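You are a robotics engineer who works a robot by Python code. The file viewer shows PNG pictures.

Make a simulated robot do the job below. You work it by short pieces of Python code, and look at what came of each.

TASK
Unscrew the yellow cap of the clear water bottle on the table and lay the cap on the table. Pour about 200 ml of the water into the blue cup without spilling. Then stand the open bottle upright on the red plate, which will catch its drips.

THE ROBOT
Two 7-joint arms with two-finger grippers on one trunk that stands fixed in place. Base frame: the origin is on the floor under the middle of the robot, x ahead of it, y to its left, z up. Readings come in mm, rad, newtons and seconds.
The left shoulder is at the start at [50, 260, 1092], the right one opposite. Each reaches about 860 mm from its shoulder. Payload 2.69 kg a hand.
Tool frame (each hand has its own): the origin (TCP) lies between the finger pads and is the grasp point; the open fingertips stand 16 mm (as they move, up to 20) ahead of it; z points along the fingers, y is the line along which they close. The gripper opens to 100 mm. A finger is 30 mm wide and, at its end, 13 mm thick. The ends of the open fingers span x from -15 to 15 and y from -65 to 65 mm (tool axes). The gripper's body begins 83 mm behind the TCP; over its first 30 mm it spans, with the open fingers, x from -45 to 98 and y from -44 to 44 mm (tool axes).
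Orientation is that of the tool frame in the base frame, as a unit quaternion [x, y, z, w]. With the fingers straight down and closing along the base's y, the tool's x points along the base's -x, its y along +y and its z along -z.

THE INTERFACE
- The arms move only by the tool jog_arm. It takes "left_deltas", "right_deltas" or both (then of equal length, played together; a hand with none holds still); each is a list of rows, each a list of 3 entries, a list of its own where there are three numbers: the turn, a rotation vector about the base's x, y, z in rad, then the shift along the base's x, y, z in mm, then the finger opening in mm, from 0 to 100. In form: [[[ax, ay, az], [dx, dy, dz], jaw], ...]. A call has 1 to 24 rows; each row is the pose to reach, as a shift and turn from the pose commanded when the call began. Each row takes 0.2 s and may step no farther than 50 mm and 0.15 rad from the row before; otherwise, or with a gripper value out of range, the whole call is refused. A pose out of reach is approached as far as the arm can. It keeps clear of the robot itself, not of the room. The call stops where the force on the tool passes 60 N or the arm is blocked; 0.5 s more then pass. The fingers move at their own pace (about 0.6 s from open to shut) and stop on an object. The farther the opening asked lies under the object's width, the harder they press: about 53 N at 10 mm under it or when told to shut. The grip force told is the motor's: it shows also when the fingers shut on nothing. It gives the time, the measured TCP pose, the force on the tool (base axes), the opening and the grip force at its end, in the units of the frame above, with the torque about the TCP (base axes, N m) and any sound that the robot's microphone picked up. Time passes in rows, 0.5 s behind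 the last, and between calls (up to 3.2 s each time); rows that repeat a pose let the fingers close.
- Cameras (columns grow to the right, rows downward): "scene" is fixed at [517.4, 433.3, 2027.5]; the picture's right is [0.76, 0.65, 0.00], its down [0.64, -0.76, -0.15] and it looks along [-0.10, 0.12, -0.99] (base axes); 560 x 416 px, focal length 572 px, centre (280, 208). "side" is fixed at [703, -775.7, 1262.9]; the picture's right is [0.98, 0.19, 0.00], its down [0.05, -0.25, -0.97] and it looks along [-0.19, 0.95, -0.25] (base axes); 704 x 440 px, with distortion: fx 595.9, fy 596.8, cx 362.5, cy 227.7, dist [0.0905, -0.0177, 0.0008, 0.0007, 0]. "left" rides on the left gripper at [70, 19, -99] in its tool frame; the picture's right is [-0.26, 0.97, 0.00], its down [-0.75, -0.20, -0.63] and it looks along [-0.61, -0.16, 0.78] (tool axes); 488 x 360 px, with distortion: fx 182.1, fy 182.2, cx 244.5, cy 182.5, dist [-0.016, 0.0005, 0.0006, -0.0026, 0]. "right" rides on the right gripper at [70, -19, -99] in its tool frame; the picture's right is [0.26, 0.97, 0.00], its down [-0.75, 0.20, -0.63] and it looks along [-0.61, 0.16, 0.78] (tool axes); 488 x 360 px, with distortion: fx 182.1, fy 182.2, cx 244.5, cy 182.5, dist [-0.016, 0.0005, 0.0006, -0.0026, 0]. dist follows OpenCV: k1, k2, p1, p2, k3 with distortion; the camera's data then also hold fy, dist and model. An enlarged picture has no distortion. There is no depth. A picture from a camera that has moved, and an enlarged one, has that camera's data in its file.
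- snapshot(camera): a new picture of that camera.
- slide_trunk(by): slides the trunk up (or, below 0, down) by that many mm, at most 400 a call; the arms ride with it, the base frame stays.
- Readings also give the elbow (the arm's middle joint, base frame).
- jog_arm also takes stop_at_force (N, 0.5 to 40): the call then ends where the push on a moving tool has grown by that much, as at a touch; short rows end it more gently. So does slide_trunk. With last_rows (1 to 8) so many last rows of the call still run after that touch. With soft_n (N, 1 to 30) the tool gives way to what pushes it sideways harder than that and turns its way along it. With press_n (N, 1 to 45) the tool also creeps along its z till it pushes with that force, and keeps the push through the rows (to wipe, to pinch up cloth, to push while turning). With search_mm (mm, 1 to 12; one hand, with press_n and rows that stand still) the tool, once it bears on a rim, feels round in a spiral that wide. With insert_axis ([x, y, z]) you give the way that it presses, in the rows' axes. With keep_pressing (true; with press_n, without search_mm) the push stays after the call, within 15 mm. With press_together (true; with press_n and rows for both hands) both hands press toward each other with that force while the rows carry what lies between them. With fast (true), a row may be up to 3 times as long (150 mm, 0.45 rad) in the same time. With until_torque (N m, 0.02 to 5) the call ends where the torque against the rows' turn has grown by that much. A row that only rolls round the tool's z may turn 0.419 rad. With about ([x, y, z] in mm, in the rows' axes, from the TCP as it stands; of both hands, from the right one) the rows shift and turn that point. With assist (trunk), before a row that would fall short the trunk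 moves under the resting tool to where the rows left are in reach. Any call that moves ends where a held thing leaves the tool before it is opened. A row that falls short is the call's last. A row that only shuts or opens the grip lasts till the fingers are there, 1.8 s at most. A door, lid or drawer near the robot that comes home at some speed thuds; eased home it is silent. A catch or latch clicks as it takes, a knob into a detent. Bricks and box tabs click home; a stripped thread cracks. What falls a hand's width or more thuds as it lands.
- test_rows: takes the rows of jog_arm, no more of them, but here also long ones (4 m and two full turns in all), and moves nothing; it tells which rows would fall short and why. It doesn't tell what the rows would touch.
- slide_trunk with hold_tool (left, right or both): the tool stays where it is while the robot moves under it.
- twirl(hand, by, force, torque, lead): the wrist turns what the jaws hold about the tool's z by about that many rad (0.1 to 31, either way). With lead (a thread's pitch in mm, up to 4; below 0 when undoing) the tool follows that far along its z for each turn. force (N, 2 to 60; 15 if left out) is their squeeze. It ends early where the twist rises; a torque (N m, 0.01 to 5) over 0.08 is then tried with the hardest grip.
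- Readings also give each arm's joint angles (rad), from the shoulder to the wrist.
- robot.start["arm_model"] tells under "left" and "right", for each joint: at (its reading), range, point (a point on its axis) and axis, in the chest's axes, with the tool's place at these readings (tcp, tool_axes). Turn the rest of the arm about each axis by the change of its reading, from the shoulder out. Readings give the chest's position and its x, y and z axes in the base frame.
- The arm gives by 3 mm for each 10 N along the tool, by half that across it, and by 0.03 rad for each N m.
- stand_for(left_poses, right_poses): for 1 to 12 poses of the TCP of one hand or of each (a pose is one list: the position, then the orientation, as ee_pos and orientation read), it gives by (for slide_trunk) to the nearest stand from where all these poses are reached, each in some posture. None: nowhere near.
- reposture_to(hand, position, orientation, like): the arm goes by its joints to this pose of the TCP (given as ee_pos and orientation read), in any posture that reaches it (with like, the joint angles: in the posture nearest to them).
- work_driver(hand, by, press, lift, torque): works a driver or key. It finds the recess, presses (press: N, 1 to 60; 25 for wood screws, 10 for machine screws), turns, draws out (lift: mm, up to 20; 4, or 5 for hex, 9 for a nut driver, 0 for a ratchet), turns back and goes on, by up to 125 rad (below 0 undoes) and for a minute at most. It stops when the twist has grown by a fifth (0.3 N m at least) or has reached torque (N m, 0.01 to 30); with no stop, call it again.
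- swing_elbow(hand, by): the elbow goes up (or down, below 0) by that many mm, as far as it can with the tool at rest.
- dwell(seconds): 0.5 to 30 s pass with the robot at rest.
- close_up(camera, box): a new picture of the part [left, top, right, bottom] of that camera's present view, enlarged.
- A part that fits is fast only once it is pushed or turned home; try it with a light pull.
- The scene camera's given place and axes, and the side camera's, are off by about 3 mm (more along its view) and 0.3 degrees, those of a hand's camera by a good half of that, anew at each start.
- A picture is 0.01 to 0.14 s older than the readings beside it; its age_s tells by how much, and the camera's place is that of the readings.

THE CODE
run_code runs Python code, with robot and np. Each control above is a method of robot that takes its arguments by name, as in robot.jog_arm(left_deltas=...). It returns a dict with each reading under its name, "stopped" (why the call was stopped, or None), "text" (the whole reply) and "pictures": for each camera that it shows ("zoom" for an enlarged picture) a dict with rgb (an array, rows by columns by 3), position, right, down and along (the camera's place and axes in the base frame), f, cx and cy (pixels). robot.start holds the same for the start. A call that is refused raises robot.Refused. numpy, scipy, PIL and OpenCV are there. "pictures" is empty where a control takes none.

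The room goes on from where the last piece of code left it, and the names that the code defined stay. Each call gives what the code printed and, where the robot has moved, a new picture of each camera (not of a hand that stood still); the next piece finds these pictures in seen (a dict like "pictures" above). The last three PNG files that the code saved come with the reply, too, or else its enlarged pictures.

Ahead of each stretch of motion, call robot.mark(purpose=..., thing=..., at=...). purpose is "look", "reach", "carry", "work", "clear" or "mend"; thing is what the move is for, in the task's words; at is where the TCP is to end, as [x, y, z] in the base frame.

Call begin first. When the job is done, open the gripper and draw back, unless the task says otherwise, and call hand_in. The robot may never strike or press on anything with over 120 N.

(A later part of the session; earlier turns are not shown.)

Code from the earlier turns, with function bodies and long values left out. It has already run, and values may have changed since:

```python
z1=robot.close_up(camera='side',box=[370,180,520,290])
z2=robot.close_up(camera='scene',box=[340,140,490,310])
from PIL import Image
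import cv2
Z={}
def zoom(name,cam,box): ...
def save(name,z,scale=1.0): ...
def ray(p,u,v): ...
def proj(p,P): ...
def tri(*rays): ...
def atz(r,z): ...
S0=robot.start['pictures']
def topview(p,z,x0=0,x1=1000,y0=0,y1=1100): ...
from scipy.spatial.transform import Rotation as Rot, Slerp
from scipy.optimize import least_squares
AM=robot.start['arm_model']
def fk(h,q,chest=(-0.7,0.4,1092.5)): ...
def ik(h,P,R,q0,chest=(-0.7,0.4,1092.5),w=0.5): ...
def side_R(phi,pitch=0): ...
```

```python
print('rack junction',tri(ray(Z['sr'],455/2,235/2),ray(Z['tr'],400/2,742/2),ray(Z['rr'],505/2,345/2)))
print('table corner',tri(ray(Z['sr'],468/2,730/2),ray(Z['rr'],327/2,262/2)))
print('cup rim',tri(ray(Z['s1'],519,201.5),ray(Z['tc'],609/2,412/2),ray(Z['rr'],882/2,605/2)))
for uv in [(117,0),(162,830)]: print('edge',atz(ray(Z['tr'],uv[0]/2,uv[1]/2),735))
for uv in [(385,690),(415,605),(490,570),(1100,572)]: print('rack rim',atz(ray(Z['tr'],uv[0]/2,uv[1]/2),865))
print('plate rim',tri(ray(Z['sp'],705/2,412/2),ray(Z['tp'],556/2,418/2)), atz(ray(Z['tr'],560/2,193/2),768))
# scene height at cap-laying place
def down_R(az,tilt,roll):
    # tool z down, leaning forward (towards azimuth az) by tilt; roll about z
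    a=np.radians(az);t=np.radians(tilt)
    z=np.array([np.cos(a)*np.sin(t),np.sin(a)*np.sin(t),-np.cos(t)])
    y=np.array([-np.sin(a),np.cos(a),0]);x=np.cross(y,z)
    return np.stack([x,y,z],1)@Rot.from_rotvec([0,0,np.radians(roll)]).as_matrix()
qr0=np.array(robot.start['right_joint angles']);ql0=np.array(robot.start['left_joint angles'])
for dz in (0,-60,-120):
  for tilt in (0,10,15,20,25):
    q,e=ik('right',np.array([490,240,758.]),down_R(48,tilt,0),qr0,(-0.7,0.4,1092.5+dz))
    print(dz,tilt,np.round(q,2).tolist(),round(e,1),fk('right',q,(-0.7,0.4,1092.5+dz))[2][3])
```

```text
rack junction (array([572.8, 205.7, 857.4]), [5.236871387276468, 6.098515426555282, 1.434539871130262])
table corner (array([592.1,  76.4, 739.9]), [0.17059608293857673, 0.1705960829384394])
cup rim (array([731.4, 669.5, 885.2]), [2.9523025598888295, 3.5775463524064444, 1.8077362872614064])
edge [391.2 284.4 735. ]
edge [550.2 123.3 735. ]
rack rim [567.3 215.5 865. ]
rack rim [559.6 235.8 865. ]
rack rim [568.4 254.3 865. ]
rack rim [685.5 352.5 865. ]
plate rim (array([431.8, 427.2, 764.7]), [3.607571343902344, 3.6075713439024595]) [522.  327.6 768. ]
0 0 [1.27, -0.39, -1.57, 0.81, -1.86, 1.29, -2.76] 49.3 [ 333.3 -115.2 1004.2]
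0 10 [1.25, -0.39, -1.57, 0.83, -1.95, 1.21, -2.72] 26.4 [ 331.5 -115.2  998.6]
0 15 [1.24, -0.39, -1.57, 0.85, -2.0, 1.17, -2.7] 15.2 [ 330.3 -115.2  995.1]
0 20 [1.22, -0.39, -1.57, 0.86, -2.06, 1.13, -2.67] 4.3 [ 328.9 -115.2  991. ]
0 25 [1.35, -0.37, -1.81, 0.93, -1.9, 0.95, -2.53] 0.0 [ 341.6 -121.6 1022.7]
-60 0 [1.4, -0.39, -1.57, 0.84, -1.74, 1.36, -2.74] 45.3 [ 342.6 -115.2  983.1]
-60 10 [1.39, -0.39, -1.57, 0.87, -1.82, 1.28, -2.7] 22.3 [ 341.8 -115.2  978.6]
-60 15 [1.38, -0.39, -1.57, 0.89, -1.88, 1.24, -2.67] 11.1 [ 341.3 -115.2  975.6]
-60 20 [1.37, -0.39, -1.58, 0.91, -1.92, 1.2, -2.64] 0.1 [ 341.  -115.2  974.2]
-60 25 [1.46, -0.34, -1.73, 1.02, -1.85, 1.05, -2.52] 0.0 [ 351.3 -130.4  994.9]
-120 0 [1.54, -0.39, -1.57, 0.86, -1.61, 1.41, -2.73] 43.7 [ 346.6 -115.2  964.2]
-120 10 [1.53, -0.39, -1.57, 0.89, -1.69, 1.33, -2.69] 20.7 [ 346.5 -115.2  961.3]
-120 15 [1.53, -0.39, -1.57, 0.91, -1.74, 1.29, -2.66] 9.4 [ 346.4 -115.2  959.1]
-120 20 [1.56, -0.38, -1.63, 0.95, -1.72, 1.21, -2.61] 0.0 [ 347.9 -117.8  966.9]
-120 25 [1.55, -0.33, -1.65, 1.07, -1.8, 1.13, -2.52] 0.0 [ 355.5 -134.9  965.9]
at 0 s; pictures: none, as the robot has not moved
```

```python
def ikbest(h,P,R,n=25,chest=(-0.7,0.4,1092.5),seed=0):
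    rg=np.array(AM[h]['range']);rs=np.random.RandomState(seed);out=[]
    for i in range(n):
        q,e=ik(h,np.array(P,float),R,rs.uniform(rg[:,0],rg[:,1]),chest,w=0.01)
        if e<1: out.append((np.min(np.minimum(q-rg[:,0],rg[:,1]-q)),q))
    out.sort(key=lambda a:-a[0]);return out
def show(h,q): print(np.round(q,2).tolist(),'elbow',fk(h,q)[2][3],'wrist',fk(h,q)[2][5])
for U in [(450,150,990),(430,120,990),(450,100,990),(420,150,990)]:
    q,e=ik('right',np.array(U,float),down_R(0,0,0),qr0);print(U,e);show('right',q)
print('left grasp')
for phi in (35,50,65):
    o=ikbest('left',(519,762,830),side_R(phi))
    print(phi)
    for m,q in o[:5]: show('left',q)
print('left hold')
for phi in (-10,-30,-50):
    o=ikbest('left',(440,130,860),side_R(phi))
    print(phi)
    for m,q in o[:5]: show('left',q)
```

```text
(450, 150, 990) 0.0005024644523160503
[1.74, -0.27, -1.45, 1.05, -1.46, 1.71, -1.8] elbow [ 357.5 -153.2 1147.3] wrist [ 450.1  150.  1195. ]
(430, 120, 990) 0.0006473315363535555
[1.73, -0.15, -1.44, 1.27, -1.45, 1.72, -1.7] elbow [ 368.3 -190.7 1145.3] wrist [ 430.1  120.  1195. ]
(450, 100, 990) 0.0006124623311854314
[1.72, -0.1, -1.44, 1.26, -1.46, 1.73, -1.76] elbow [ 371.7 -206.6 1143.5] wrist [ 450.1  100.  1195. ]
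(420, 150, 990) 0.0005211712716016242
[1.74, -0.24, -1.44, 1.18, -1.45, 1.71, -1.7] elbow [ 360.2 -161.4 1147.8] wrist [ 420.1  150.  1195. ]
left grasp
35
[0.43, 1.34, -1.02, 1.23, -0.91, -0.73, -0.54] elbow [  96.8  578.  1013.7] wrist [351.1 644.4 830. ]
[0.58, 1.36, -1.22, 1.23, -0.88, -0.76, -0.5] elbow [ 103.3  579.  1022.7] wrist [351.1 644.4 830. ]
[0.66, 1.36, -1.33, 1.23, -0.87, -0.78, -0.49] elbow [ 106.6  579.4 1027. ] wrist [351.1 644.4 830. ]
[0.0, 1.17, -0.29, 1.23, -1.06, -0.55, -0.75] elbow [ 68.8 561.6 957.5] wrist [351.1 644.4 830. ]
[0.03, 0.71, 0.37, 1.23, -0.98, -0.11, -1.53] elbow [ 75.8 481.  847.7] wrist [351.1 644.4 830. ]
50
[0.1, 1.01, -0.21, 1.26, -0.79, -0.74, -1.21] elbow [ 85.8 537.7 916.1] wrist [387.2 605.  830. ]
[0.09, 1.0, -0.2, 1.26, -0.79, -0.74, -1.22] elbow [ 85.6 536.7 914.6] wrist [387.2 605.  830. ]
[0.09, 1.0, -0.19, 1.26, -0.79, -0.73, -1.22] elbow [ 85.4 535.8 913.1] wrist [387.2 605.  830. ]
[0.08, 0.98, -0.15, 1.26, -0.81, -0.72, -1.25] elbow [ 84.8 532.2 907.7] wrist [387.2 605.  830. ]
[0.07, 0.92, -0.06, 1.26, -0.84, -0.67, -1.31] elbow [ 84.  521.5 892.7] wrist [387.2 605.  830. ]
65
[0.26, 0.85, -0.18, 1.18, -0.79, -0.97, -1.41] elbow [124.2 506.1 884.4] wrist [432.4 576.2 830. ]
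[0.26, 0.86, -0.2, 1.18, -0.77, -0.98, -1.4] elbow [124.2 508.7 887.4] wrist [432.4 576.2 830. ]
[0.26, 0.61, 0.18, 1.18, -1.02, -0.77, -1.61] elbow [136.2 453.6 838.6] wrist [432.4 576.2 830. ]
[0.29, 0.93, -0.32, 1.18, -0.71, -1.02, -1.34] elbow [125.1 520.4 902.8] wrist [432.4 576.2 830. ]
[0.29, 0.94, -0.34, 1.18, -0.7, -1.03, -1.33] elbow [125.4 522.1 905.4] wrist [432.4 576.2 830. ]
left hold
-10
[0.72, 0.79, -1.62, 2.26, 2.24, 1.35, 1.68] elbow [211.5 481.5 907.8] wrist [238.1 165.6 860. ]
[0.47, 0.78, -1.34, 2.26, 2.2, 1.21, 1.56] elbow [166.2 477.8 872.6] wrist [238.1 165.6 860. ]
[-0.08, 0.51, -0.74, 2.26, 2.16, 0.77, 1.2] elbow [ 40.8 410.7 798.1] wrist [238.1 165.6 860. ]
[0.83, 0.79, -1.73, 2.26, -0.87, -1.41, -1.42] elbow [229.7 479.8 923.3] wrist [238.1 165.6 860. ]
[0.58, 0.79, -1.46, 2.26, -0.93, -1.27, -1.53] elbow [185.8 480.8 887.3] wrist [238.1 165.6 860. ]
-30
[0.4, 0.97, -1.19, 2.25, 2.14, 0.68, 1.75] elbow [135.  522.4 910. ] wrist [262.5 232.5 860. ]
[0.08, 0.85, -0.82, 2.25, 2.25, 0.49, 1.49] elbow [ 82.3 497.7 864.6] wrist [262.5 232.5 860. ]
[1.16, 0.95, -2.04, 2.25, -1.0, -1.05, -1.09] elbow [ 234.6  518.7 1001.8] wrist [262.5 232.5 860. ]
[0.9, 1.0, -1.75, 2.25, -1.02, -0.92, -1.19] elbow [200.2 527.5 969.2] wrist [262.5 232.5 860. ]
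[0.86, 1.0, -1.7, 2.25, -1.02, -0.9, -1.2] elbow [194.5 528.1 963.9] wrist [262.5 232.5 860. ]
-50
[0.04, 0.87, -0.59, 2.13, 2.19, -0.08, 1.67] elbow [ 74.2 505.9 872.5] wrist [308.2 287.  860. ]
[0.73, 1.12, -1.44, 2.13, 1.55, 0.39, 2.53] elbow [159.7 548.  972.5] wrist [308.2 287.  860. ]
[1.05, 1.11, -1.82, 2.13, -1.52, -0.54, -0.6] elbow [ 190.5  546.7 1006.7] wrist [308.2 287.  860. ]
[0.97, 1.11, -1.73, 2.13, -1.54, -0.5, -0.61] elbow [182.7 547.8 998. ] wrist [308.2 287.  860. ]
[0.74, 1.12, -1.46, 2.13, -1.59, -0.4, -0.61] elbow [161.2 548.1 974.1] wrist [308.2 287.  860. ]
at 0 s; pictures: none, as the robot has not moved
```

```python
last=robot.start
def pose(h,r=None):
    r=r or last
    return np.array(r[h+'_ee_pos'],float),Rot.from_quat(r[h+'_orientation']).as_matrix()
def mkrows(P0,R0,poses,jaw):
    rows=[]
    for i,(P,R) in enumerate(poses):
        j=jaw[i] if hasattr(jaw,'__len__') else jaw
        rows.append([Rot.from_matrix(R@R0.T).as_rotvec().tolist(),(np.array(P)-P0).tolist(),float(j)])
    return rows
def steps(P0,R0,poses):
    d=[];a=[]
    for P,R in poses:
        d.append(np.linalg.norm(P-P0));a.append(Rot.from_matrix(R@R0.T).magnitude());P0,R0=P,R
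    return np.array(d),np.array(a)
B=np.array([519.5,762.,0]);TZ=736.
PHI=40;Rg=side_R(PHI);G=B+[0,0,832]
pre=G-110*Rg[:,2]+[0,0,10]
qg,e=ik('left',pre,Rg,np.array([0.3,1.25,-0.7,1.5,-0.85,-0.8,-0.8]));show('left',qg)
PL,RL=pose('left')
ps=[]
for s in np.linspace(0,1,25)[1:]:
    p,r,pts=fk('left',ql0+(qg-ql0)*s);ps.append((p,r))
    print(p,np.round(r[:,2],2).tolist(),pts[3])
d,a=steps(PL,RL,ps);print(d.sum(),a.sum(),d.max(),a.max())
t=robot.test_rows(left_deltas=mkrows(PL,RL,ps,100));print(t)
```

```text
[0.08, 1.57, -0.91, 1.73, -0.67, -1.15, -0.65] elbow [  62.8  590.4 1077.5] wrist [278.2 559.5 842. ]
[ 352.3  384.3 1210.8] [0.07, -0.09, -0.99] [  65.3  520.9 1295.5]
[ 376.2  386.8 1196. ] [0.14, -0.17, -0.98] [  65.3  527.  1287.4]
[ 399.7  390.7 1182.1] [0.21, -0.24, -0.95] [  65.3  532.8 1279.1]
[ 422.6  396.3 1168.9] [0.29, -0.3, -0.91] [  65.2  538.5 1270.7]
[ 444.8  403.7 1156.1] [0.36, -0.35, -0.86] [  65.2  543.8 1262. ]
[ 465.9  413.1 1143.5] [0.44, -0.38, -0.81] [  65.1  548.9 1253.1]
[ 485.6  424.4 1130.8] [0.52, -0.4, -0.76] [  65.1  553.8 1244.1]
[ 503.7  437.6 1117.8] [0.59, -0.4, -0.7] [  65.   558.4 1234.9]
[ 520.   452.6 1104.4] [0.66, -0.39, -0.64] [  64.9  562.6 1225.6]
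[ 534.   469.2 1090.2] [0.73, -0.37, -0.58] [  64.8  566.6 1216.1]
[ 545.6  487.1 1075.3] [0.79, -0.33, -0.52] [  64.7  570.3 1206.6]
[ 554.6  506.1 1059.4] [0.84, -0.28, -0.46] [  64.5  573.7 1196.9]
[ 560.8  525.8 1042.7] [0.89, -0.22, -0.41] [  64.4  576.8 1187.1]
[ 564.   545.9 1025.1] [0.92, -0.15, -0.36] [  64.3  579.6 1177.3]
[ 564.1  566.  1006.8] [0.95, -0.07, -0.32] [  64.1  582.1 1167.3]
[561.1 585.7 987.8] [0.96, 0.01, -0.27] [  64.   584.3 1157.4]
[554.9 604.6 968.4] [0.97, 0.1, -0.24] [  63.8  586.1 1147.4]
[545.7 622.5 948.8] [0.96, 0.18, -0.2] [  63.7  587.7 1137.3]
[533.5 639.  929.3] [0.95, 0.27, -0.17] [  63.5  588.9 1127.3]
[518.5 653.7 910. ] [0.93, 0.35, -0.13] [  63.4  589.8 1117.3]
[500.9 666.5 891.4] [0.9, 0.43, -0.1] [  63.2  590.4 1107.3]
[481.  677.1 873.7] [0.86, 0.51, -0.07] [  63.1  590.7 1097.3]
[459.  685.4 857.1] [0.81, 0.58, -0.04] [  62.9  590.7 1087.4]
[435.2 691.3 842. ] [0.77, 0.64, 0.0] [  62.8  590.4 1077.5]
655.4639218216549 3.6913714850740833 28.783633265041818 0.17079816960903293
{'stopped': None, 'text': 'left hand would fall short: row 20, 21, 22, 23, 24 (row 20: joint 2, 5 at its end (1 is at the shoulder); short by 14.0 mm and 3.246 rad; another posture of the arm reaches the last pose; with assist the robot looks for a place from which the rows are in reach)', 'left hand would fall short': 'row 20, 21, 22, 23, 24 (row 20: joint 2, 5 at its end (1 is at the shoulder); short by 14.0 mm and 3.246 rad; another posture of the arm reaches the last pose; with assist the robot looks for a place from which the rows are in reach)', 'pictures': {}}
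at 0 s; pictures: scene, side
```

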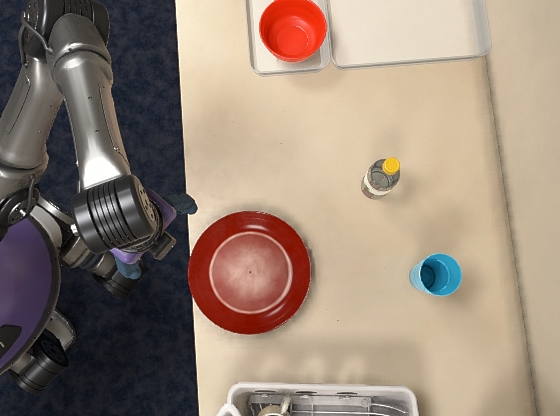

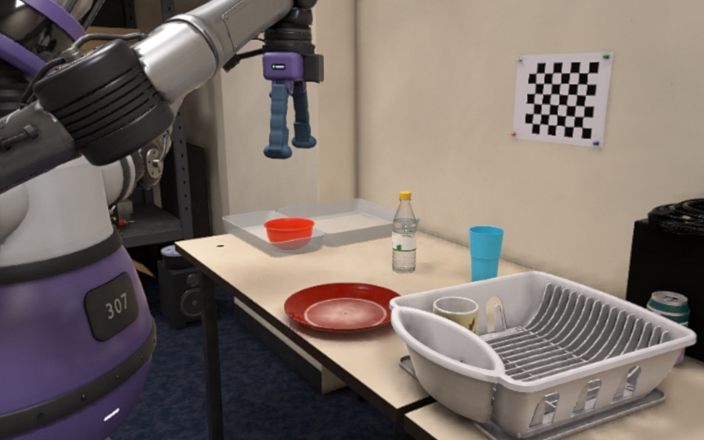

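```python
def T(h,poses,base=None):
    P0,R0=base or pose(h)
    try:
        t=robot.test_rows(**{h+'_deltas':mkrows(P0,R0,poses,100)})
        return t['text']
    except robot.Refused as ex: return 'REF '+str(ex)
def rot(v): return Rot.from_rotvec(v).as_matrix()
rv=Rot.from_matrix(Rg@RL.T).as_rotvec();print(rv,np.linalg.norm(rv))
ang=np.linalg.norm(rv);ax=rv/ang
U=np.array([445,140,870.]);C=np.array([731.5,669.5,886.])
def pourpose(phi,tilt,L=123):
    R=side_R(phi)@rot([0,0,np.radians(tilt)])
    return C+[0,0,40]-R[:,0]*L,R
rest=[(G,Rg),(G+[-20,-40,50],Rg),(np.array([470,450,885.]),side_R(10)),(U,side_R(-30)),(np.array([500,480,885.]),side_R(10)),(np.array([600,720,885.]),side_R(40)),pourpose(40,50),pourpose(40,90),pourpose(40,45),(np.array([580,700,885.]),side_R(40)),(np.array([430,430,840.]),side_R(5)),(np.array([350,425,850.]),side_R(5))]
for a_ in (ang,ang-2*np.pi):
    ps=[(PL+(pre-PL)*s,rot(ax*a_*s)@RL) for s in np.linspace(0,1,9)[1:]]
    print(a_,[np.round(r[:,2],2).tolist() for p,r in ps]);print(T('left',ps+rest))
```

```text
[ 1.8  0.7 -1.8] 2.6516900008048947
2.6516900008048947 [[-0.06, 0.23, -0.97], [-0.05, 0.46, -0.89], [0.0, 0.65, -0.76], [0.11, 0.79, -0.6], [0.26, 0.87, -0.42], [0.43, 0.87, -0.25], [0.61, 0.79, -0.11], [0.77, 0.64, -0.0]]
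left hand would fall short: row 2, 3, 4, 5, 6, 7, 8, 9, 10, 11, 12, 13, 14, 15, 16, 17, 18, 19, 20 (row 2: joint 6, 7 at its end (1 is at the shoulder); short by 16.0 mm and 0.087 rad; another posture of the arm reaches the last pose; with assist the robot looks for a place from which the rows are in reach)
-3.6314953063746915 [[0.16, -0.28, -0.95], [0.38, -0.47, -0.8], [0.61, -0.54, -0.58], [0.82, -0.45, -0.34], [0.96, -0.24, -0.13], [1.0, 0.05, 0.02], [0.93, 0.36, 0.06], [0.77, 0.64, -0.0]]
left hand would fall short: row 7, 8, 9, 10, 11, 12, 13, 14, 15, 17, 18, 19, 20 (row 7: joint 7 at its end (1 is at the shoulder); short by 39.0 mm and 3.56 rad; another posture of the arm reaches the last pose; with assist the robot looks for a place from which the rows are in reach)
at 0 s; pictures: scene, side
```

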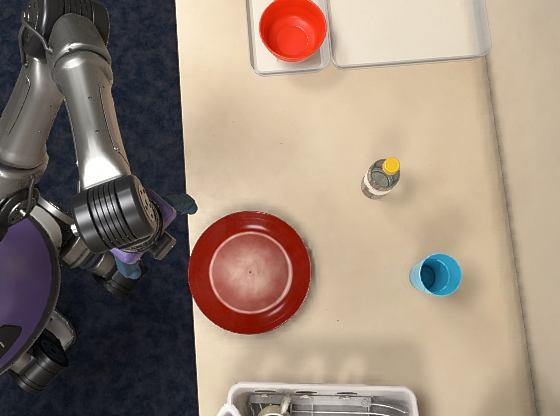

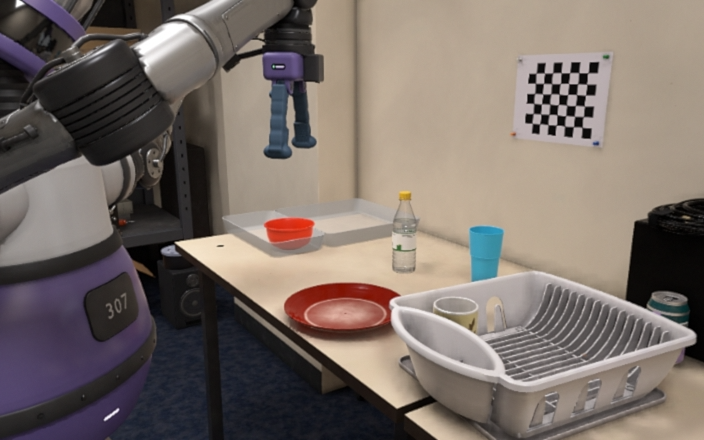

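```python
def interp(P0,R0,P1,R1,n):
    rv=Rot.from_matrix(R1@R0.T).as_rotvec()
    return [(P0+(P1-P0)*s,rot(rv*s)@R0) for s in np.linspace(0,1,n+1)[1:]]
def sim(h,q,wps,verbose=True):
    P0,R0,_=fk(h,q)
    for P,R in wps:
        for p,r in interp(P0,R0,np.array(P,float),R,8): q,e=ik(h,p,r,q)
        if verbose: print(np.round(P),round(e,1),end=' ');show(h,q)
        P0,R0=np.array(P,float),R
    return q
grip_pts=np.array([[x,y,z] for x in(-15,15) for y in(-65,65) for z in(20,-40,-80)]+[[x,y,z] for x in(-45,98) for y in(-44,44) for z in(-83,-115)]+[[0,0,20]])
def clear_bottle(p,r):
    W=p+grip_pts@r.T
    d=np.hypot(W[:,0]-B[0],W[:,1]-B[1])-33;dz=np.maximum(W[:,2]-955,0)
    return np.hypot(np.maximum(d,0),dz).min()
for back,up in ((110,10),(150,20),(180,30),(200,40)):
    pre=G-back*Rg[:,2]+[0,0,up]
    qg,e=ik('left',pre,Rg,np.array([0.0,1.35,-0.6,1.7,-0.8,-1.0,-0.8]))
    cl=[];dev=[]
    for s in np.linspace(0,1,40):
        p,r,pts=fk('left',ql0+(qg-ql0)*s);cl.append(clear_bottle(p,r));u=(pre-PL)/np.linalg.norm(pre-PL);dev.append(np.linalg.norm(np.cross(p-PL,u)))
    print(back,pre,min(cl),max(dev),end=' ');show('left',qg)
pre=G-150*Rg[:,2]+[0,0,20]
qg,e=ik('left',pre,Rg,np.array([0.0,1.35,-0.6,1.7,-0.8,-1.0,-0.8]))
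sim('left',qg,rest);
```

```text
110 [435.2 691.3 842. ] 7.184667612570244 187.96588235772424 [-0.12, 1.57, -0.71, 1.73, -0.67, -1.15, -0.65] elbow [  62.8  590.4 1077.5] wrist [278.2 559.5 842. ]
150 [404.6 665.6 852. ] 41.92942829478689 195.5228720339055 [-0.11, 1.67, -0.83, 1.88, -0.64, -1.29, -0.6] elbow [  64.9  590.2 1109.4] wrist [247.6 533.8 852. ]
180 [381.6 646.3 862. ] 67.07760254589832 200.58430228380817 [-0.1, 1.74, -0.91, 2.0, -0.63, -1.39, -0.57] elbow [  65.5  588.4 1130.4] wrist [224.6 514.5 862. ]
200 [366.3 633.4 872. ] 84.63301698004383 203.63092707341227 [-0.08, 1.79, -0.96, 2.08, -0.63, -1.45, -0.56] elbow [  65.3  586.3 1145.7] wrist [209.3 501.7 872. ]
[520. 762. 832.] 0.0 [0.23, 1.27, -0.68, 1.25, -0.82, -0.73, -0.77] elbow [ 89.1 571.9 989.1] wrist [362.5 630.2 832. ]
[500. 722. 882.] 0.0 [0.13, 1.48, -0.69, 1.57, -0.61, -0.91, -0.84] elbow [  70.4  587.8 1051.7] wrist [342.5 590.2 882. ]
[470. 450. 885.] 0.0 [0.04, 1.52, -0.78, 2.17, -0.88, -1.05, -0.92] elbow [  64.8  589.1 1060.9] wrist [268.1 414.4 885. ]
[445. 140. 870.] 0.0 [0.29, 0.97, -1.03, 2.27, -0.94, -0.6, -1.46] elbow [116.9 523.5 904.1] wrist [267.5 242.5 870. ]
[500. 480. 885.] 0.0 [0.13, 1.5, -0.8, 2.05, -0.88, -0.93, -0.88] elbow [  68.3  588.5 1056. ] wrist [298.1 444.4 885. ]
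[600. 720. 885.] 0.0 [0.52, 1.15, -0.71, 1.24, -0.62, -0.7, -1.17] elbow [135.9 555.7 971.5] wrist [443.  588.2 885. ]
[671. 742. 847.] 0.0 [0.89, 0.85, -0.99, 0.62, -0.96, -0.5, -1.7] elbow [233.7 498.4 955.9] wrist [513.9 609.9 846.9]
[652. 764. 926.] 0.0 [1.0, 1.08, -1.17, 0.89, -0.58, -0.53, -2.64] elbow [ 198.1  542.8 1006.5] wrist [495.4 632.  926. ]
[676. 736. 839.] 0.0 [0.9, 0.82, -1.01, 0.58, -0.99, -0.5, -1.57] elbow [241.3 490.6 953. ] wrist [518.6 604.3 839. ]
[580. 700. 885.] 0.0 [0.48, 1.23, -0.78, 1.38, -0.58, -0.81, -1.13] elbow [119.6 566.4 988.9] wrist [423.  568.2 885. ]
[430. 430. 840.] 0.0 [0.08, 1.5, -1.02, 2.15, -1.11, -1.12, -0.79] elbow [  62.9  588.3 1052.7] wrist [225.8 412.1 840. ]
[350. 425. 850.] 0.0 [-0.05, 1.64, -1.15, 2.31, -1.25, -1.36, -0.72] elbow [  57.7  590.9 1097.6] wrist [145.8 407.1 850. ]
at 0 s; pictures: none, as the robot has not moved
```

```python
for P1,ph,pt in (((385,600,990),35,5),((380,600,970),35,0),((390,610,1000),35,10)):
    P1=np.array(P1,float);R1=side_R(ph,pt)
    q1,e=ik('left',P1,R1,np.array([0.1,1.6,-0.6,1.9,-0.6,-1.0,-0.9]))
    cl=[];dev=[]
    for s in np.linspace(0,1,40):
        p,r,pts=fk('left',ql0+(q1-ql0)*s);cl.append(clear_bottle(p,r));u=(P1-PL)/np.linalg.norm(P1-PL);dev.append(np.linalg.norm(np.cross(p-PL,u)))
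    print(P1,e,min(cl),max(dev),end=' ');show('left',q1)
    sim('left',q1,[(G-90*Rg[:,2],Rg),(G,Rg)])
```

```text
[385. 600. 990.] 0.001293189606697691 131.49179970045617 173.30707350133795 [0.25, 2.13, -1.0, 2.34, -0.4, -1.16, -0.65] elbow [  19.5  549.  1251.1] wrist [ 217.7  482.9 1007.9]
[451. 704. 832.] 0.0 [0.18, 1.51, -0.97, 1.63, -0.69, -1.09, -0.66] elbow [  67.1  588.8 1058.5] wrist [293.5 572.4 832. ]
[520. 762. 832.] 0.0 [0.37, 1.31, -0.9, 1.25, -0.79, -0.77, -0.71] elbow [  97.2  575.2 1003.5] wrist [362.5 630.2 832. ]
[380. 600. 970.] 0.001318612775018684 123.4378684896904 180.70449064235237 [0.17, 2.04, -1.03, 2.3, -0.54, -1.31, -0.61] elbow [  36.3  562.6 1225.9] wrist [212.1 482.4 970. ]
[451. 704. 832.] 0.0 [0.16, 1.51, -0.94, 1.63, -0.69, -1.08, -0.66] elbow [  66.7  588.8 1058. ] wrist [293.5 572.4 832. ]
[520. 762. 832.] 0.0 [0.35, 1.31, -0.87, 1.25, -0.79, -0.77, -0.72] elbow [  96.1  574.9 1001.8] wrist [362.5 630.2 832. ]
[ 390.  610. 1000.] 0.0013560326788491428 128.66916415265925 167.64757402207826 [0.29, 2.2, -0.97, 2.32, -0.28, -0.99, -0.69] elbow [   8.5  537.3 1268.5] wrist [ 224.6  494.2 1035.6]
[451. 704. 832.] 0.0 [0.2, 1.51, -0.99, 1.63, -0.69, -1.09, -0.65] elbow [  67.4  588.8 1058.7] wrist [293.5 572.4 832. ]
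[520. 762. 832.] 0.0 [0.38, 1.31, -0.91, 1.25, -0.79, -0.78, -0.71] elbow [  97.7  575.3 1004.3] wrist [362.5 630.2 832. ]
at 0 s; pictures: none, as the robot has not moved
```

```python
def brief(r):
    global last
    if 'left_ee_pos' in r and 'right_ee_pos' in r: last=r
    else: last={**last,**r}
    print(r['text'])
P1=np.array([390,610,970.]);R1=side_R(40,0)
q1,e=ik('left',P1,R1,np.array([0.05,1.6,-0.6,2.1,-0.6,-1.2,-0.8]));show('left',q1)
print(min(clear_bottle(*fk('left',ql0+(q1-ql0)*s)[:2]) for s in np.linspace(0,1,40)))
robot.mark(purpose='reach',thing='clear water bottle',at=G.tolist())
r=robot.reposture_to(hand='left',position=P1.tolist(),orientation=Rot.from_matrix(R1).as_quat().tolist(),like=q1.tolist());brief(r)
```

```text
[0.1, 2.0, -0.91, 2.27, -0.41, -1.36, -0.67] elbow [  48.6  566.7 1216.9] wrist [233.  478.2 970. ]
114.07706560952738
time_s: 4.8
left_ee_pos: [388.6, 610.7, 969.1]
left_orientation: [0.666, 0.24, 0.663, -0.244]
left_ft_force: [-0.8, -0.7, -0.2]
left_moment: [-0.02, -0.02, -0.02]
left_gripper_width: 99.9
left_grip_force: 0.1
left_joint angles: [0.122, 2.004, -0.929, 2.272, -0.419, -1.353, -0.677]
left_elbow: [46.7, 568.0, 1215.7]
right_ee_pos: [445.9, 32.8, 1166.3]
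right_orientation: [0.0, 1.0, 0.001, 0.0]
right_ft_force: [0.1, 0.3, -0.3]
right_moment: [0.0, 0.02, -0.04]
right_gripper_width: 100.0
right_grip_force: 0.0
right_joint angles: [1.984, -0.002, -1.246, 1.168, -1.285, 2.009, -1.838]
right_elbow: [347.3, -243.3, 1229.3]
trunk travel left (down, up): [-150.0, 173.0]
chest position: [-0.7, 0.5, 1092.6]
chest axes: [[1.0, 0.0, 0.0], [0.0, 1.0, -0.0001], [0.0, 0.0001, 1.0]]
at 5 s; pictures: scene, left, side
```

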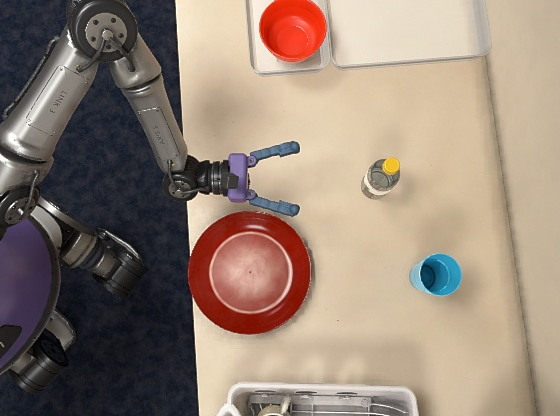

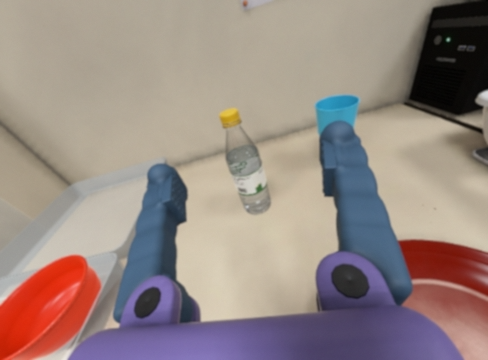

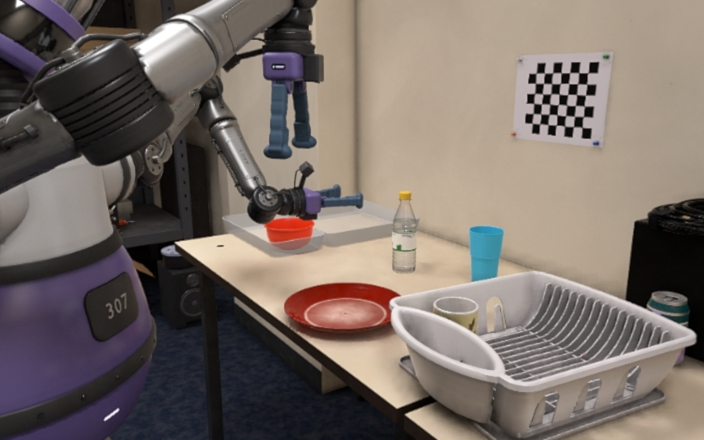

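```python
zoom('lb','left',[195,100,300,220]);zoom('tg','scene',[220,130,320,225]);zoom('sg','side',[285,165,375,235]);zoom('lc','left',[300,85,375,145])
save('lb',Z['lb'],2);save('tg',Z['tg'],2);save('sg',Z['sg'],2)
print(proj(Z['lb'],[[519.5,762,954],[519.5,762,736]])*2)
P,R=pose('left');poseA=(P,R)
for k in('tg','sg'):print(k,proj(Z[k],[P+R@[0,57,16],P+R@[0,-57,16],P+R@[0,0,-83]])*2)
```

```text
lb 542.7 234.3 247.5 (360, 488, 3)
tg 2502.5 323.8 341.6 (416, 560, 3)
sg 3770.3 557.2 395.5 (442, 704, 3)
lc 1062.6 -307.5 579.2 (360, 488, 3)
[[362.5  80.3]
 [543.  631.4]]
tg [[796.5 684.4]
 [795.7 165.2]
 [337.  421.4]]
sg [[1113.3  442.3]
 [ 837.   334. ]
 [ 502.5  437. ]]
at 5 s; pictures: lb.png, tg.png, sg.png
```

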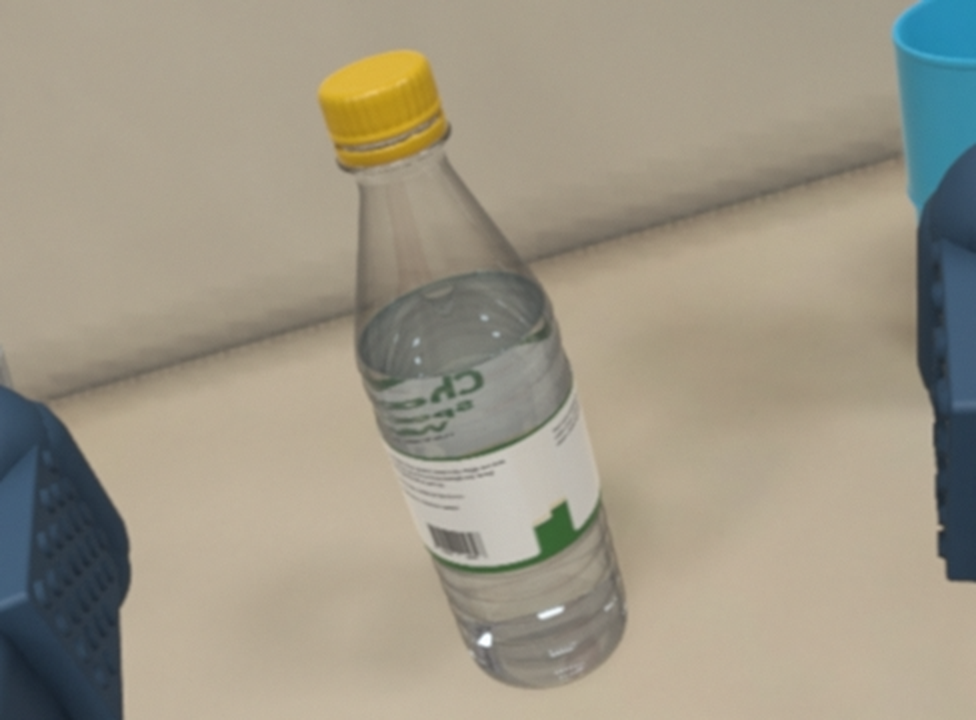

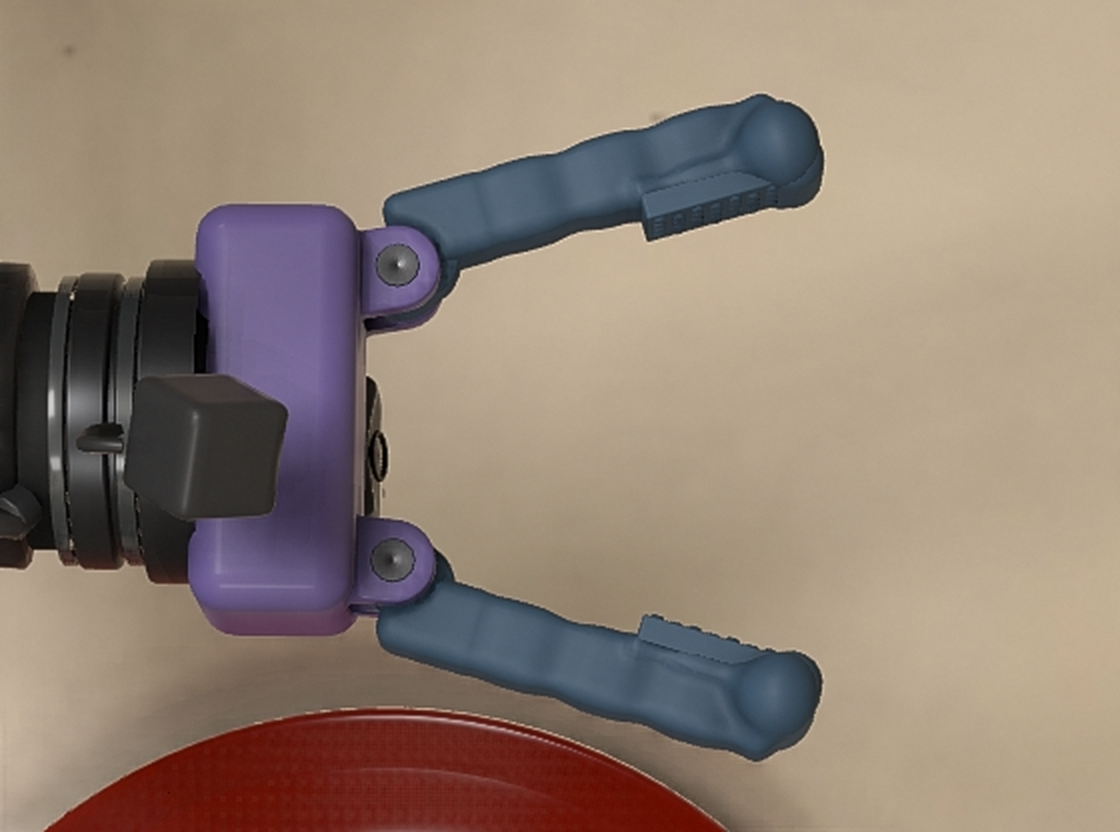

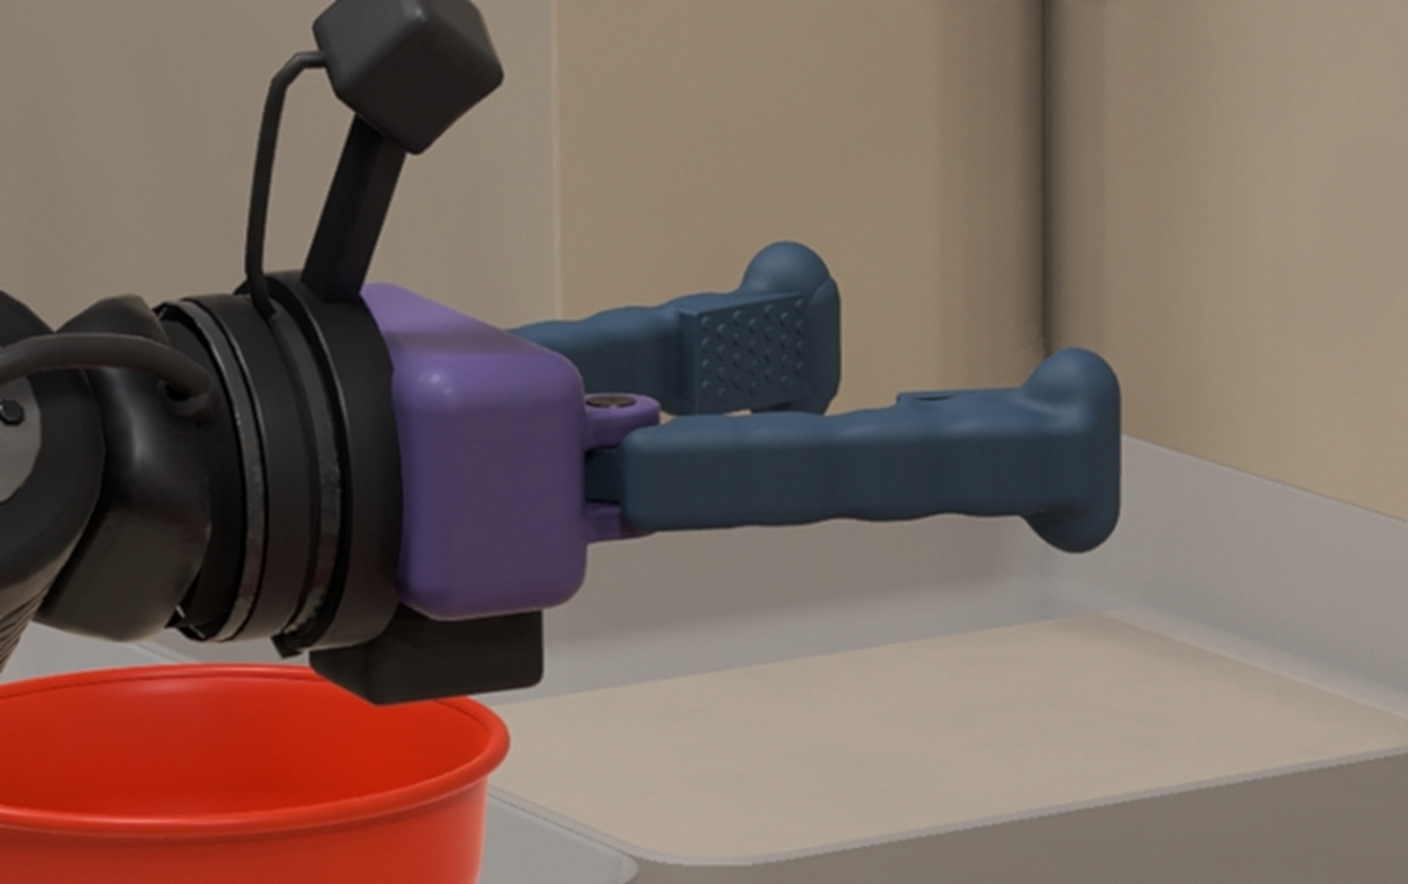

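```python
zoom('lp','left',[130,120,400,330])
save('lc',Z['lc'],2);save('lp',Z['lp'],2)
```

```text
lp 304.6 206.3 106.6 (360, 488, 3)
at 5 s; pictures: lc.png, lp.png
```

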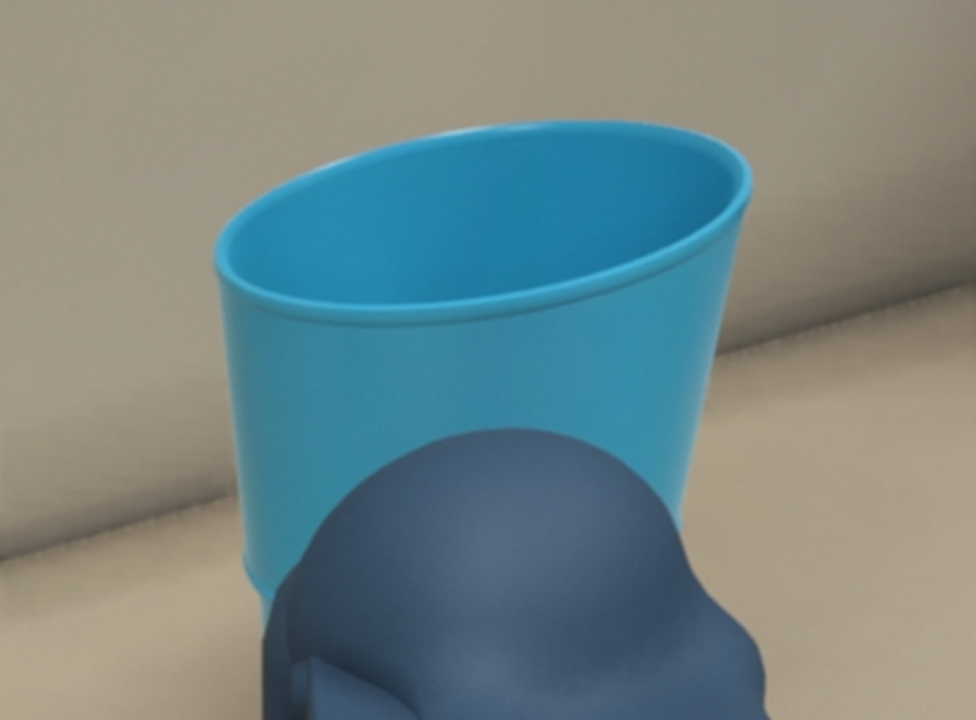

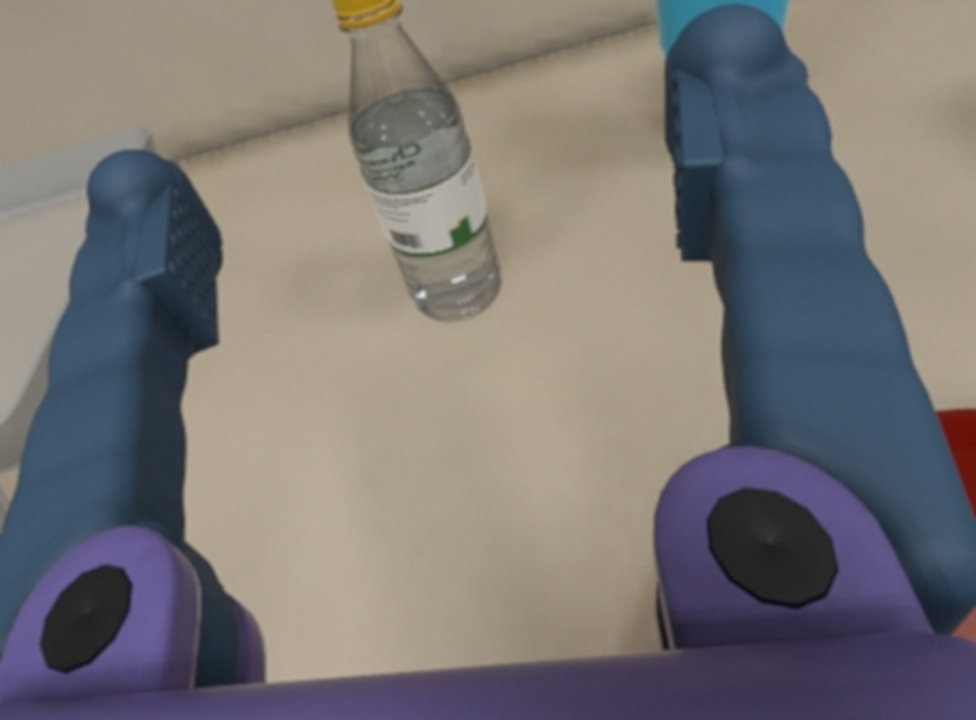

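```python
CAMOF={'s':'side','t':'scene','l':'left','r':'right'}
def corr(p,d):
    # d: 3 shift (camera axes, mm) + 3 rot (camera axes, rad)
    M=np.stack([p['right'],p['down'],p['along']],1)
    M2=M@rot(d[3:]);q=dict(p);q['position']=p['position']+M@d[:3];q['right'],q['down'],q['along']=M2.T
    return q
PA,RA=poseA
# observations in 2x pixel coordinates
obs=[('cap','sb',706,66.5,2),('cap','tb',711,222,3),('cap','lb',375,77,2),
('cup','sc',695,177,2),('cup','tc',609,412,3),('cup','rr',882,605,1.5),('cup','lc',481,213,4),
('plate','sp',707,502,1.5),('plate','tp',558,413.5,1.5),('plate','rr',807,184,1),
('hp','tg',393,560,2),('hm','tg',397,265,2),('hp','sg',610,401,3),('hp','lp',771,543,2),('hm','lp',87,615,2),
('bp','tg',778,694,4),('bm','tg',778,143,4),('bp','sg',1078,392,4),('bm','sg',787,284,4),('bp','lp',728,62,5),('bm','lp',133,193,5),
('grn','sb',670,555,2),('grn','lb',566,502,2),('grn','tb',362,595,6)]
def unpack(x):
    D={c:x[6*i:6*i+6] for i,c in enumerate('stlr')};y=x[24:]
    pts=dict(cap=y[0:3],cup=y[3:6],plate=y[6:9],grn=y[15:18])
    pts['hp']=PA+RA@y[9:12];pts['hm']=PA+RA@(y[9:12]*[1,-1,1])
    pts['bp']=PA+RA@y[12:15];pts['bm']=PA+RA@(y[12:15]*[1,-1,1])
    return D,pts
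def res(x):
    D,pts=unpack(x);r=[]
    for n,k,u,v,s in obs:
        r+=list((proj(corr(Z[k],D[k[0]]),pts[n])[0]*2-[u,v])/s)
    for c in 'stlr':
        sc=1 if c in 'st' else 0.55
        r+=list(D[c]/(sc*np.array([2,2,3.5,.0035,.0035,.0035])))
    return np.array(r)
x0=np.r_[np.zeros(24),519,762,954,731,669,886,430,429,742,12,31,-73,8,57,8,515,730,820]
s=least_squares(res,x0,x_scale=np.r_[np.tile([1,1,1,.002,.002,.002],4),np.ones(18)])
D,pts=unpack(s.x);cov=np.linalg.inv(s.jac.T@s.jac)
print(pts,s.x[33:39],np.sqrt(np.diag(cov))[24:]);print({k:np.round(v,4).tolist() for k,v in D.items()});print(s.fun[:2*len(obs)])
```

```text
{'cap': array([519.1, 760.5, 953.7]), 'cup': array([731.1, 668.3, 885.6]), 'plate': array([430.4, 427.7, 741.9]), 'grn': array([514.9, 728.5, 818.3]), 'hp': array([353.2, 538.9, 979.7]), 'hm': array([311.9, 588.1, 980.2]), 'bp': array([433.9, 570.2, 977.6]), 'bm': array([356.6, 662.2, 978.4])} [ 10.7  32.1 -73.3   8.9  60.1   8.6] [1.2 1.2 1.4 1.5 1.1 1.5 1.1 1.1 1.6 1.3 0.3 1.2 1.4 0.5 1.4 1.3 1.3 1.7]
{'s': [0.3757, 0.3337, -0.3198, -0.0007, 0.0013, -0.0004], 't': [-0.6743, 0.4187, 1.5999, 0.0007, -0.0024, -0.0019], 'l': [-2.2773, 0.2344, 2.0872, -0.0004, -0.0003, -0.0008], 'r': [-0.1017, -0.0116, -1.1034, 0.0, 0.0002, 0.0005]}
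[ 0.4 -0.4 -0.2  0.2 -0.3  0.4  0.1 -0.  -0.3  0.  -0.3  0.8 -0.3  0.1
  0.1 -0.1  0.1  0.2  0.1 -0.5  0.1  0.4 -0.1 -0.   0.4 -0.2 -0.3 -0.1
 -0.1  0.4  0.1  0.1  0.3 -0.4 -0.6  0.8 -0.4 -0.1 -0.4 -1.   0.4 -0.1
 -0.3  0.3  0.9 -0.4  0.3 -1.2]
at 5 s; pictures: none, as the robot has not moved
```

```python
def CZ(k): return corr(Z[k],D[k[0]])
B=np.array([519.1,760.5,0]);C=pts['cup'].copy();PLATE=pts['plate'].copy()
def rz(p,u,v,ax):
    o,d=ray(p,u,v);t=((ax[:2]-o[:2])@d[:2])/(d[:2]@d[:2]);P=o+t*d
    return np.hypot(*(P[:2]-ax[:2])),P[2]
zoom('sb2','side',[385,188,425,240]);zoom('sb3','side',[385,228,425,278])
def circ(ax,r,z,n=72):
    a=np.linspace(0,2*np.pi,n);return np.stack([ax[0]+r*np.cos(a),ax[1]+r*np.sin(a),np.full(n,z)],1)
def overlay(p,curves,name,scale=2,col=(255,0,0),dots=True):
    im=cv2.resize(np.asarray(p['rgb']).astype(np.uint8),None,fx=scale,fy=scale,interpolation=cv2.INTER_CUBIC)
    for c in curves:
        for u,v in proj(p,c)*scale:
            if abs(u)<1e4 and abs(v)<1e4: cv2.circle(im,(int(round(u)),int(round(v))),1,col,-1)
    Image.fromarray(im).save(name+'.png')
for uv in [(650,100),(761,100),(646,137),(763,137),(659,150),(750,150),(592,340),(808,335),(585,440),(812,440),(584,580),(808,590),(584,780),(801,785)]:
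    print(uv,np.round(rz(CZ('sb'),uv[0]/2,uv[1]/2,B),1))
for uv in [(489,178),(901,190),(497,455),(862,478),(510,490),(848,500),(513,780),(818,730)]:
    print(uv,np.round(rz(CZ('sc'),uv[0]/2,uv[1]/2,C),1))
cur=[circ(B,30,736),circ(B,31,876),circ(B,15,953.7),circ(B,16,940)]
overlay(CZ('sb2'),cur,'o1');overlay(CZ('sb3'),cur,'o2');overlay(CZ('lb'),cur,'o3')
```

```text
sb2 5070.6 -9.4 337.2 (442, 704, 3)
sb3 5278.5 -24.2 -3.0 (442, 704, 3)
(650, 100) [ 15.9 943.6]
(761, 100) [ 15.5 944.1]
(646, 137) [ 16.8 932.9]
(763, 137) [ 16.3 933.4]
(659, 150) [ 13.1 929.2]
(750, 150) [ 12.7 929.6]
(592, 340) [ 31.3 873.3]
(808, 335) [ 30.3 875.9]
(585, 440) [ 32.9 843.6]
(812, 440) [ 32.2 844.9]
(584, 580) [ 32.7 801.5]
(808, 590) [ 32.1 799.9]
(584, 780) [ 31.8 740.4]
(801, 785) [ 31.5 740.5]
(489, 178) [ 42.  883.4]
(901, 190) [ 41.6 885.6]
(497, 455) [ 37.6 823.2]
(862, 478) [ 37.4 823.1]
(510, 490) [ 34.6 815.7]
(848, 500) [ 34.8 818.1]
(513, 780) [ 31.  751.2]
(818, 730) [ 31.6 767.1]
at 5 s; pictures: o1.png, o2.png, o3.png
```

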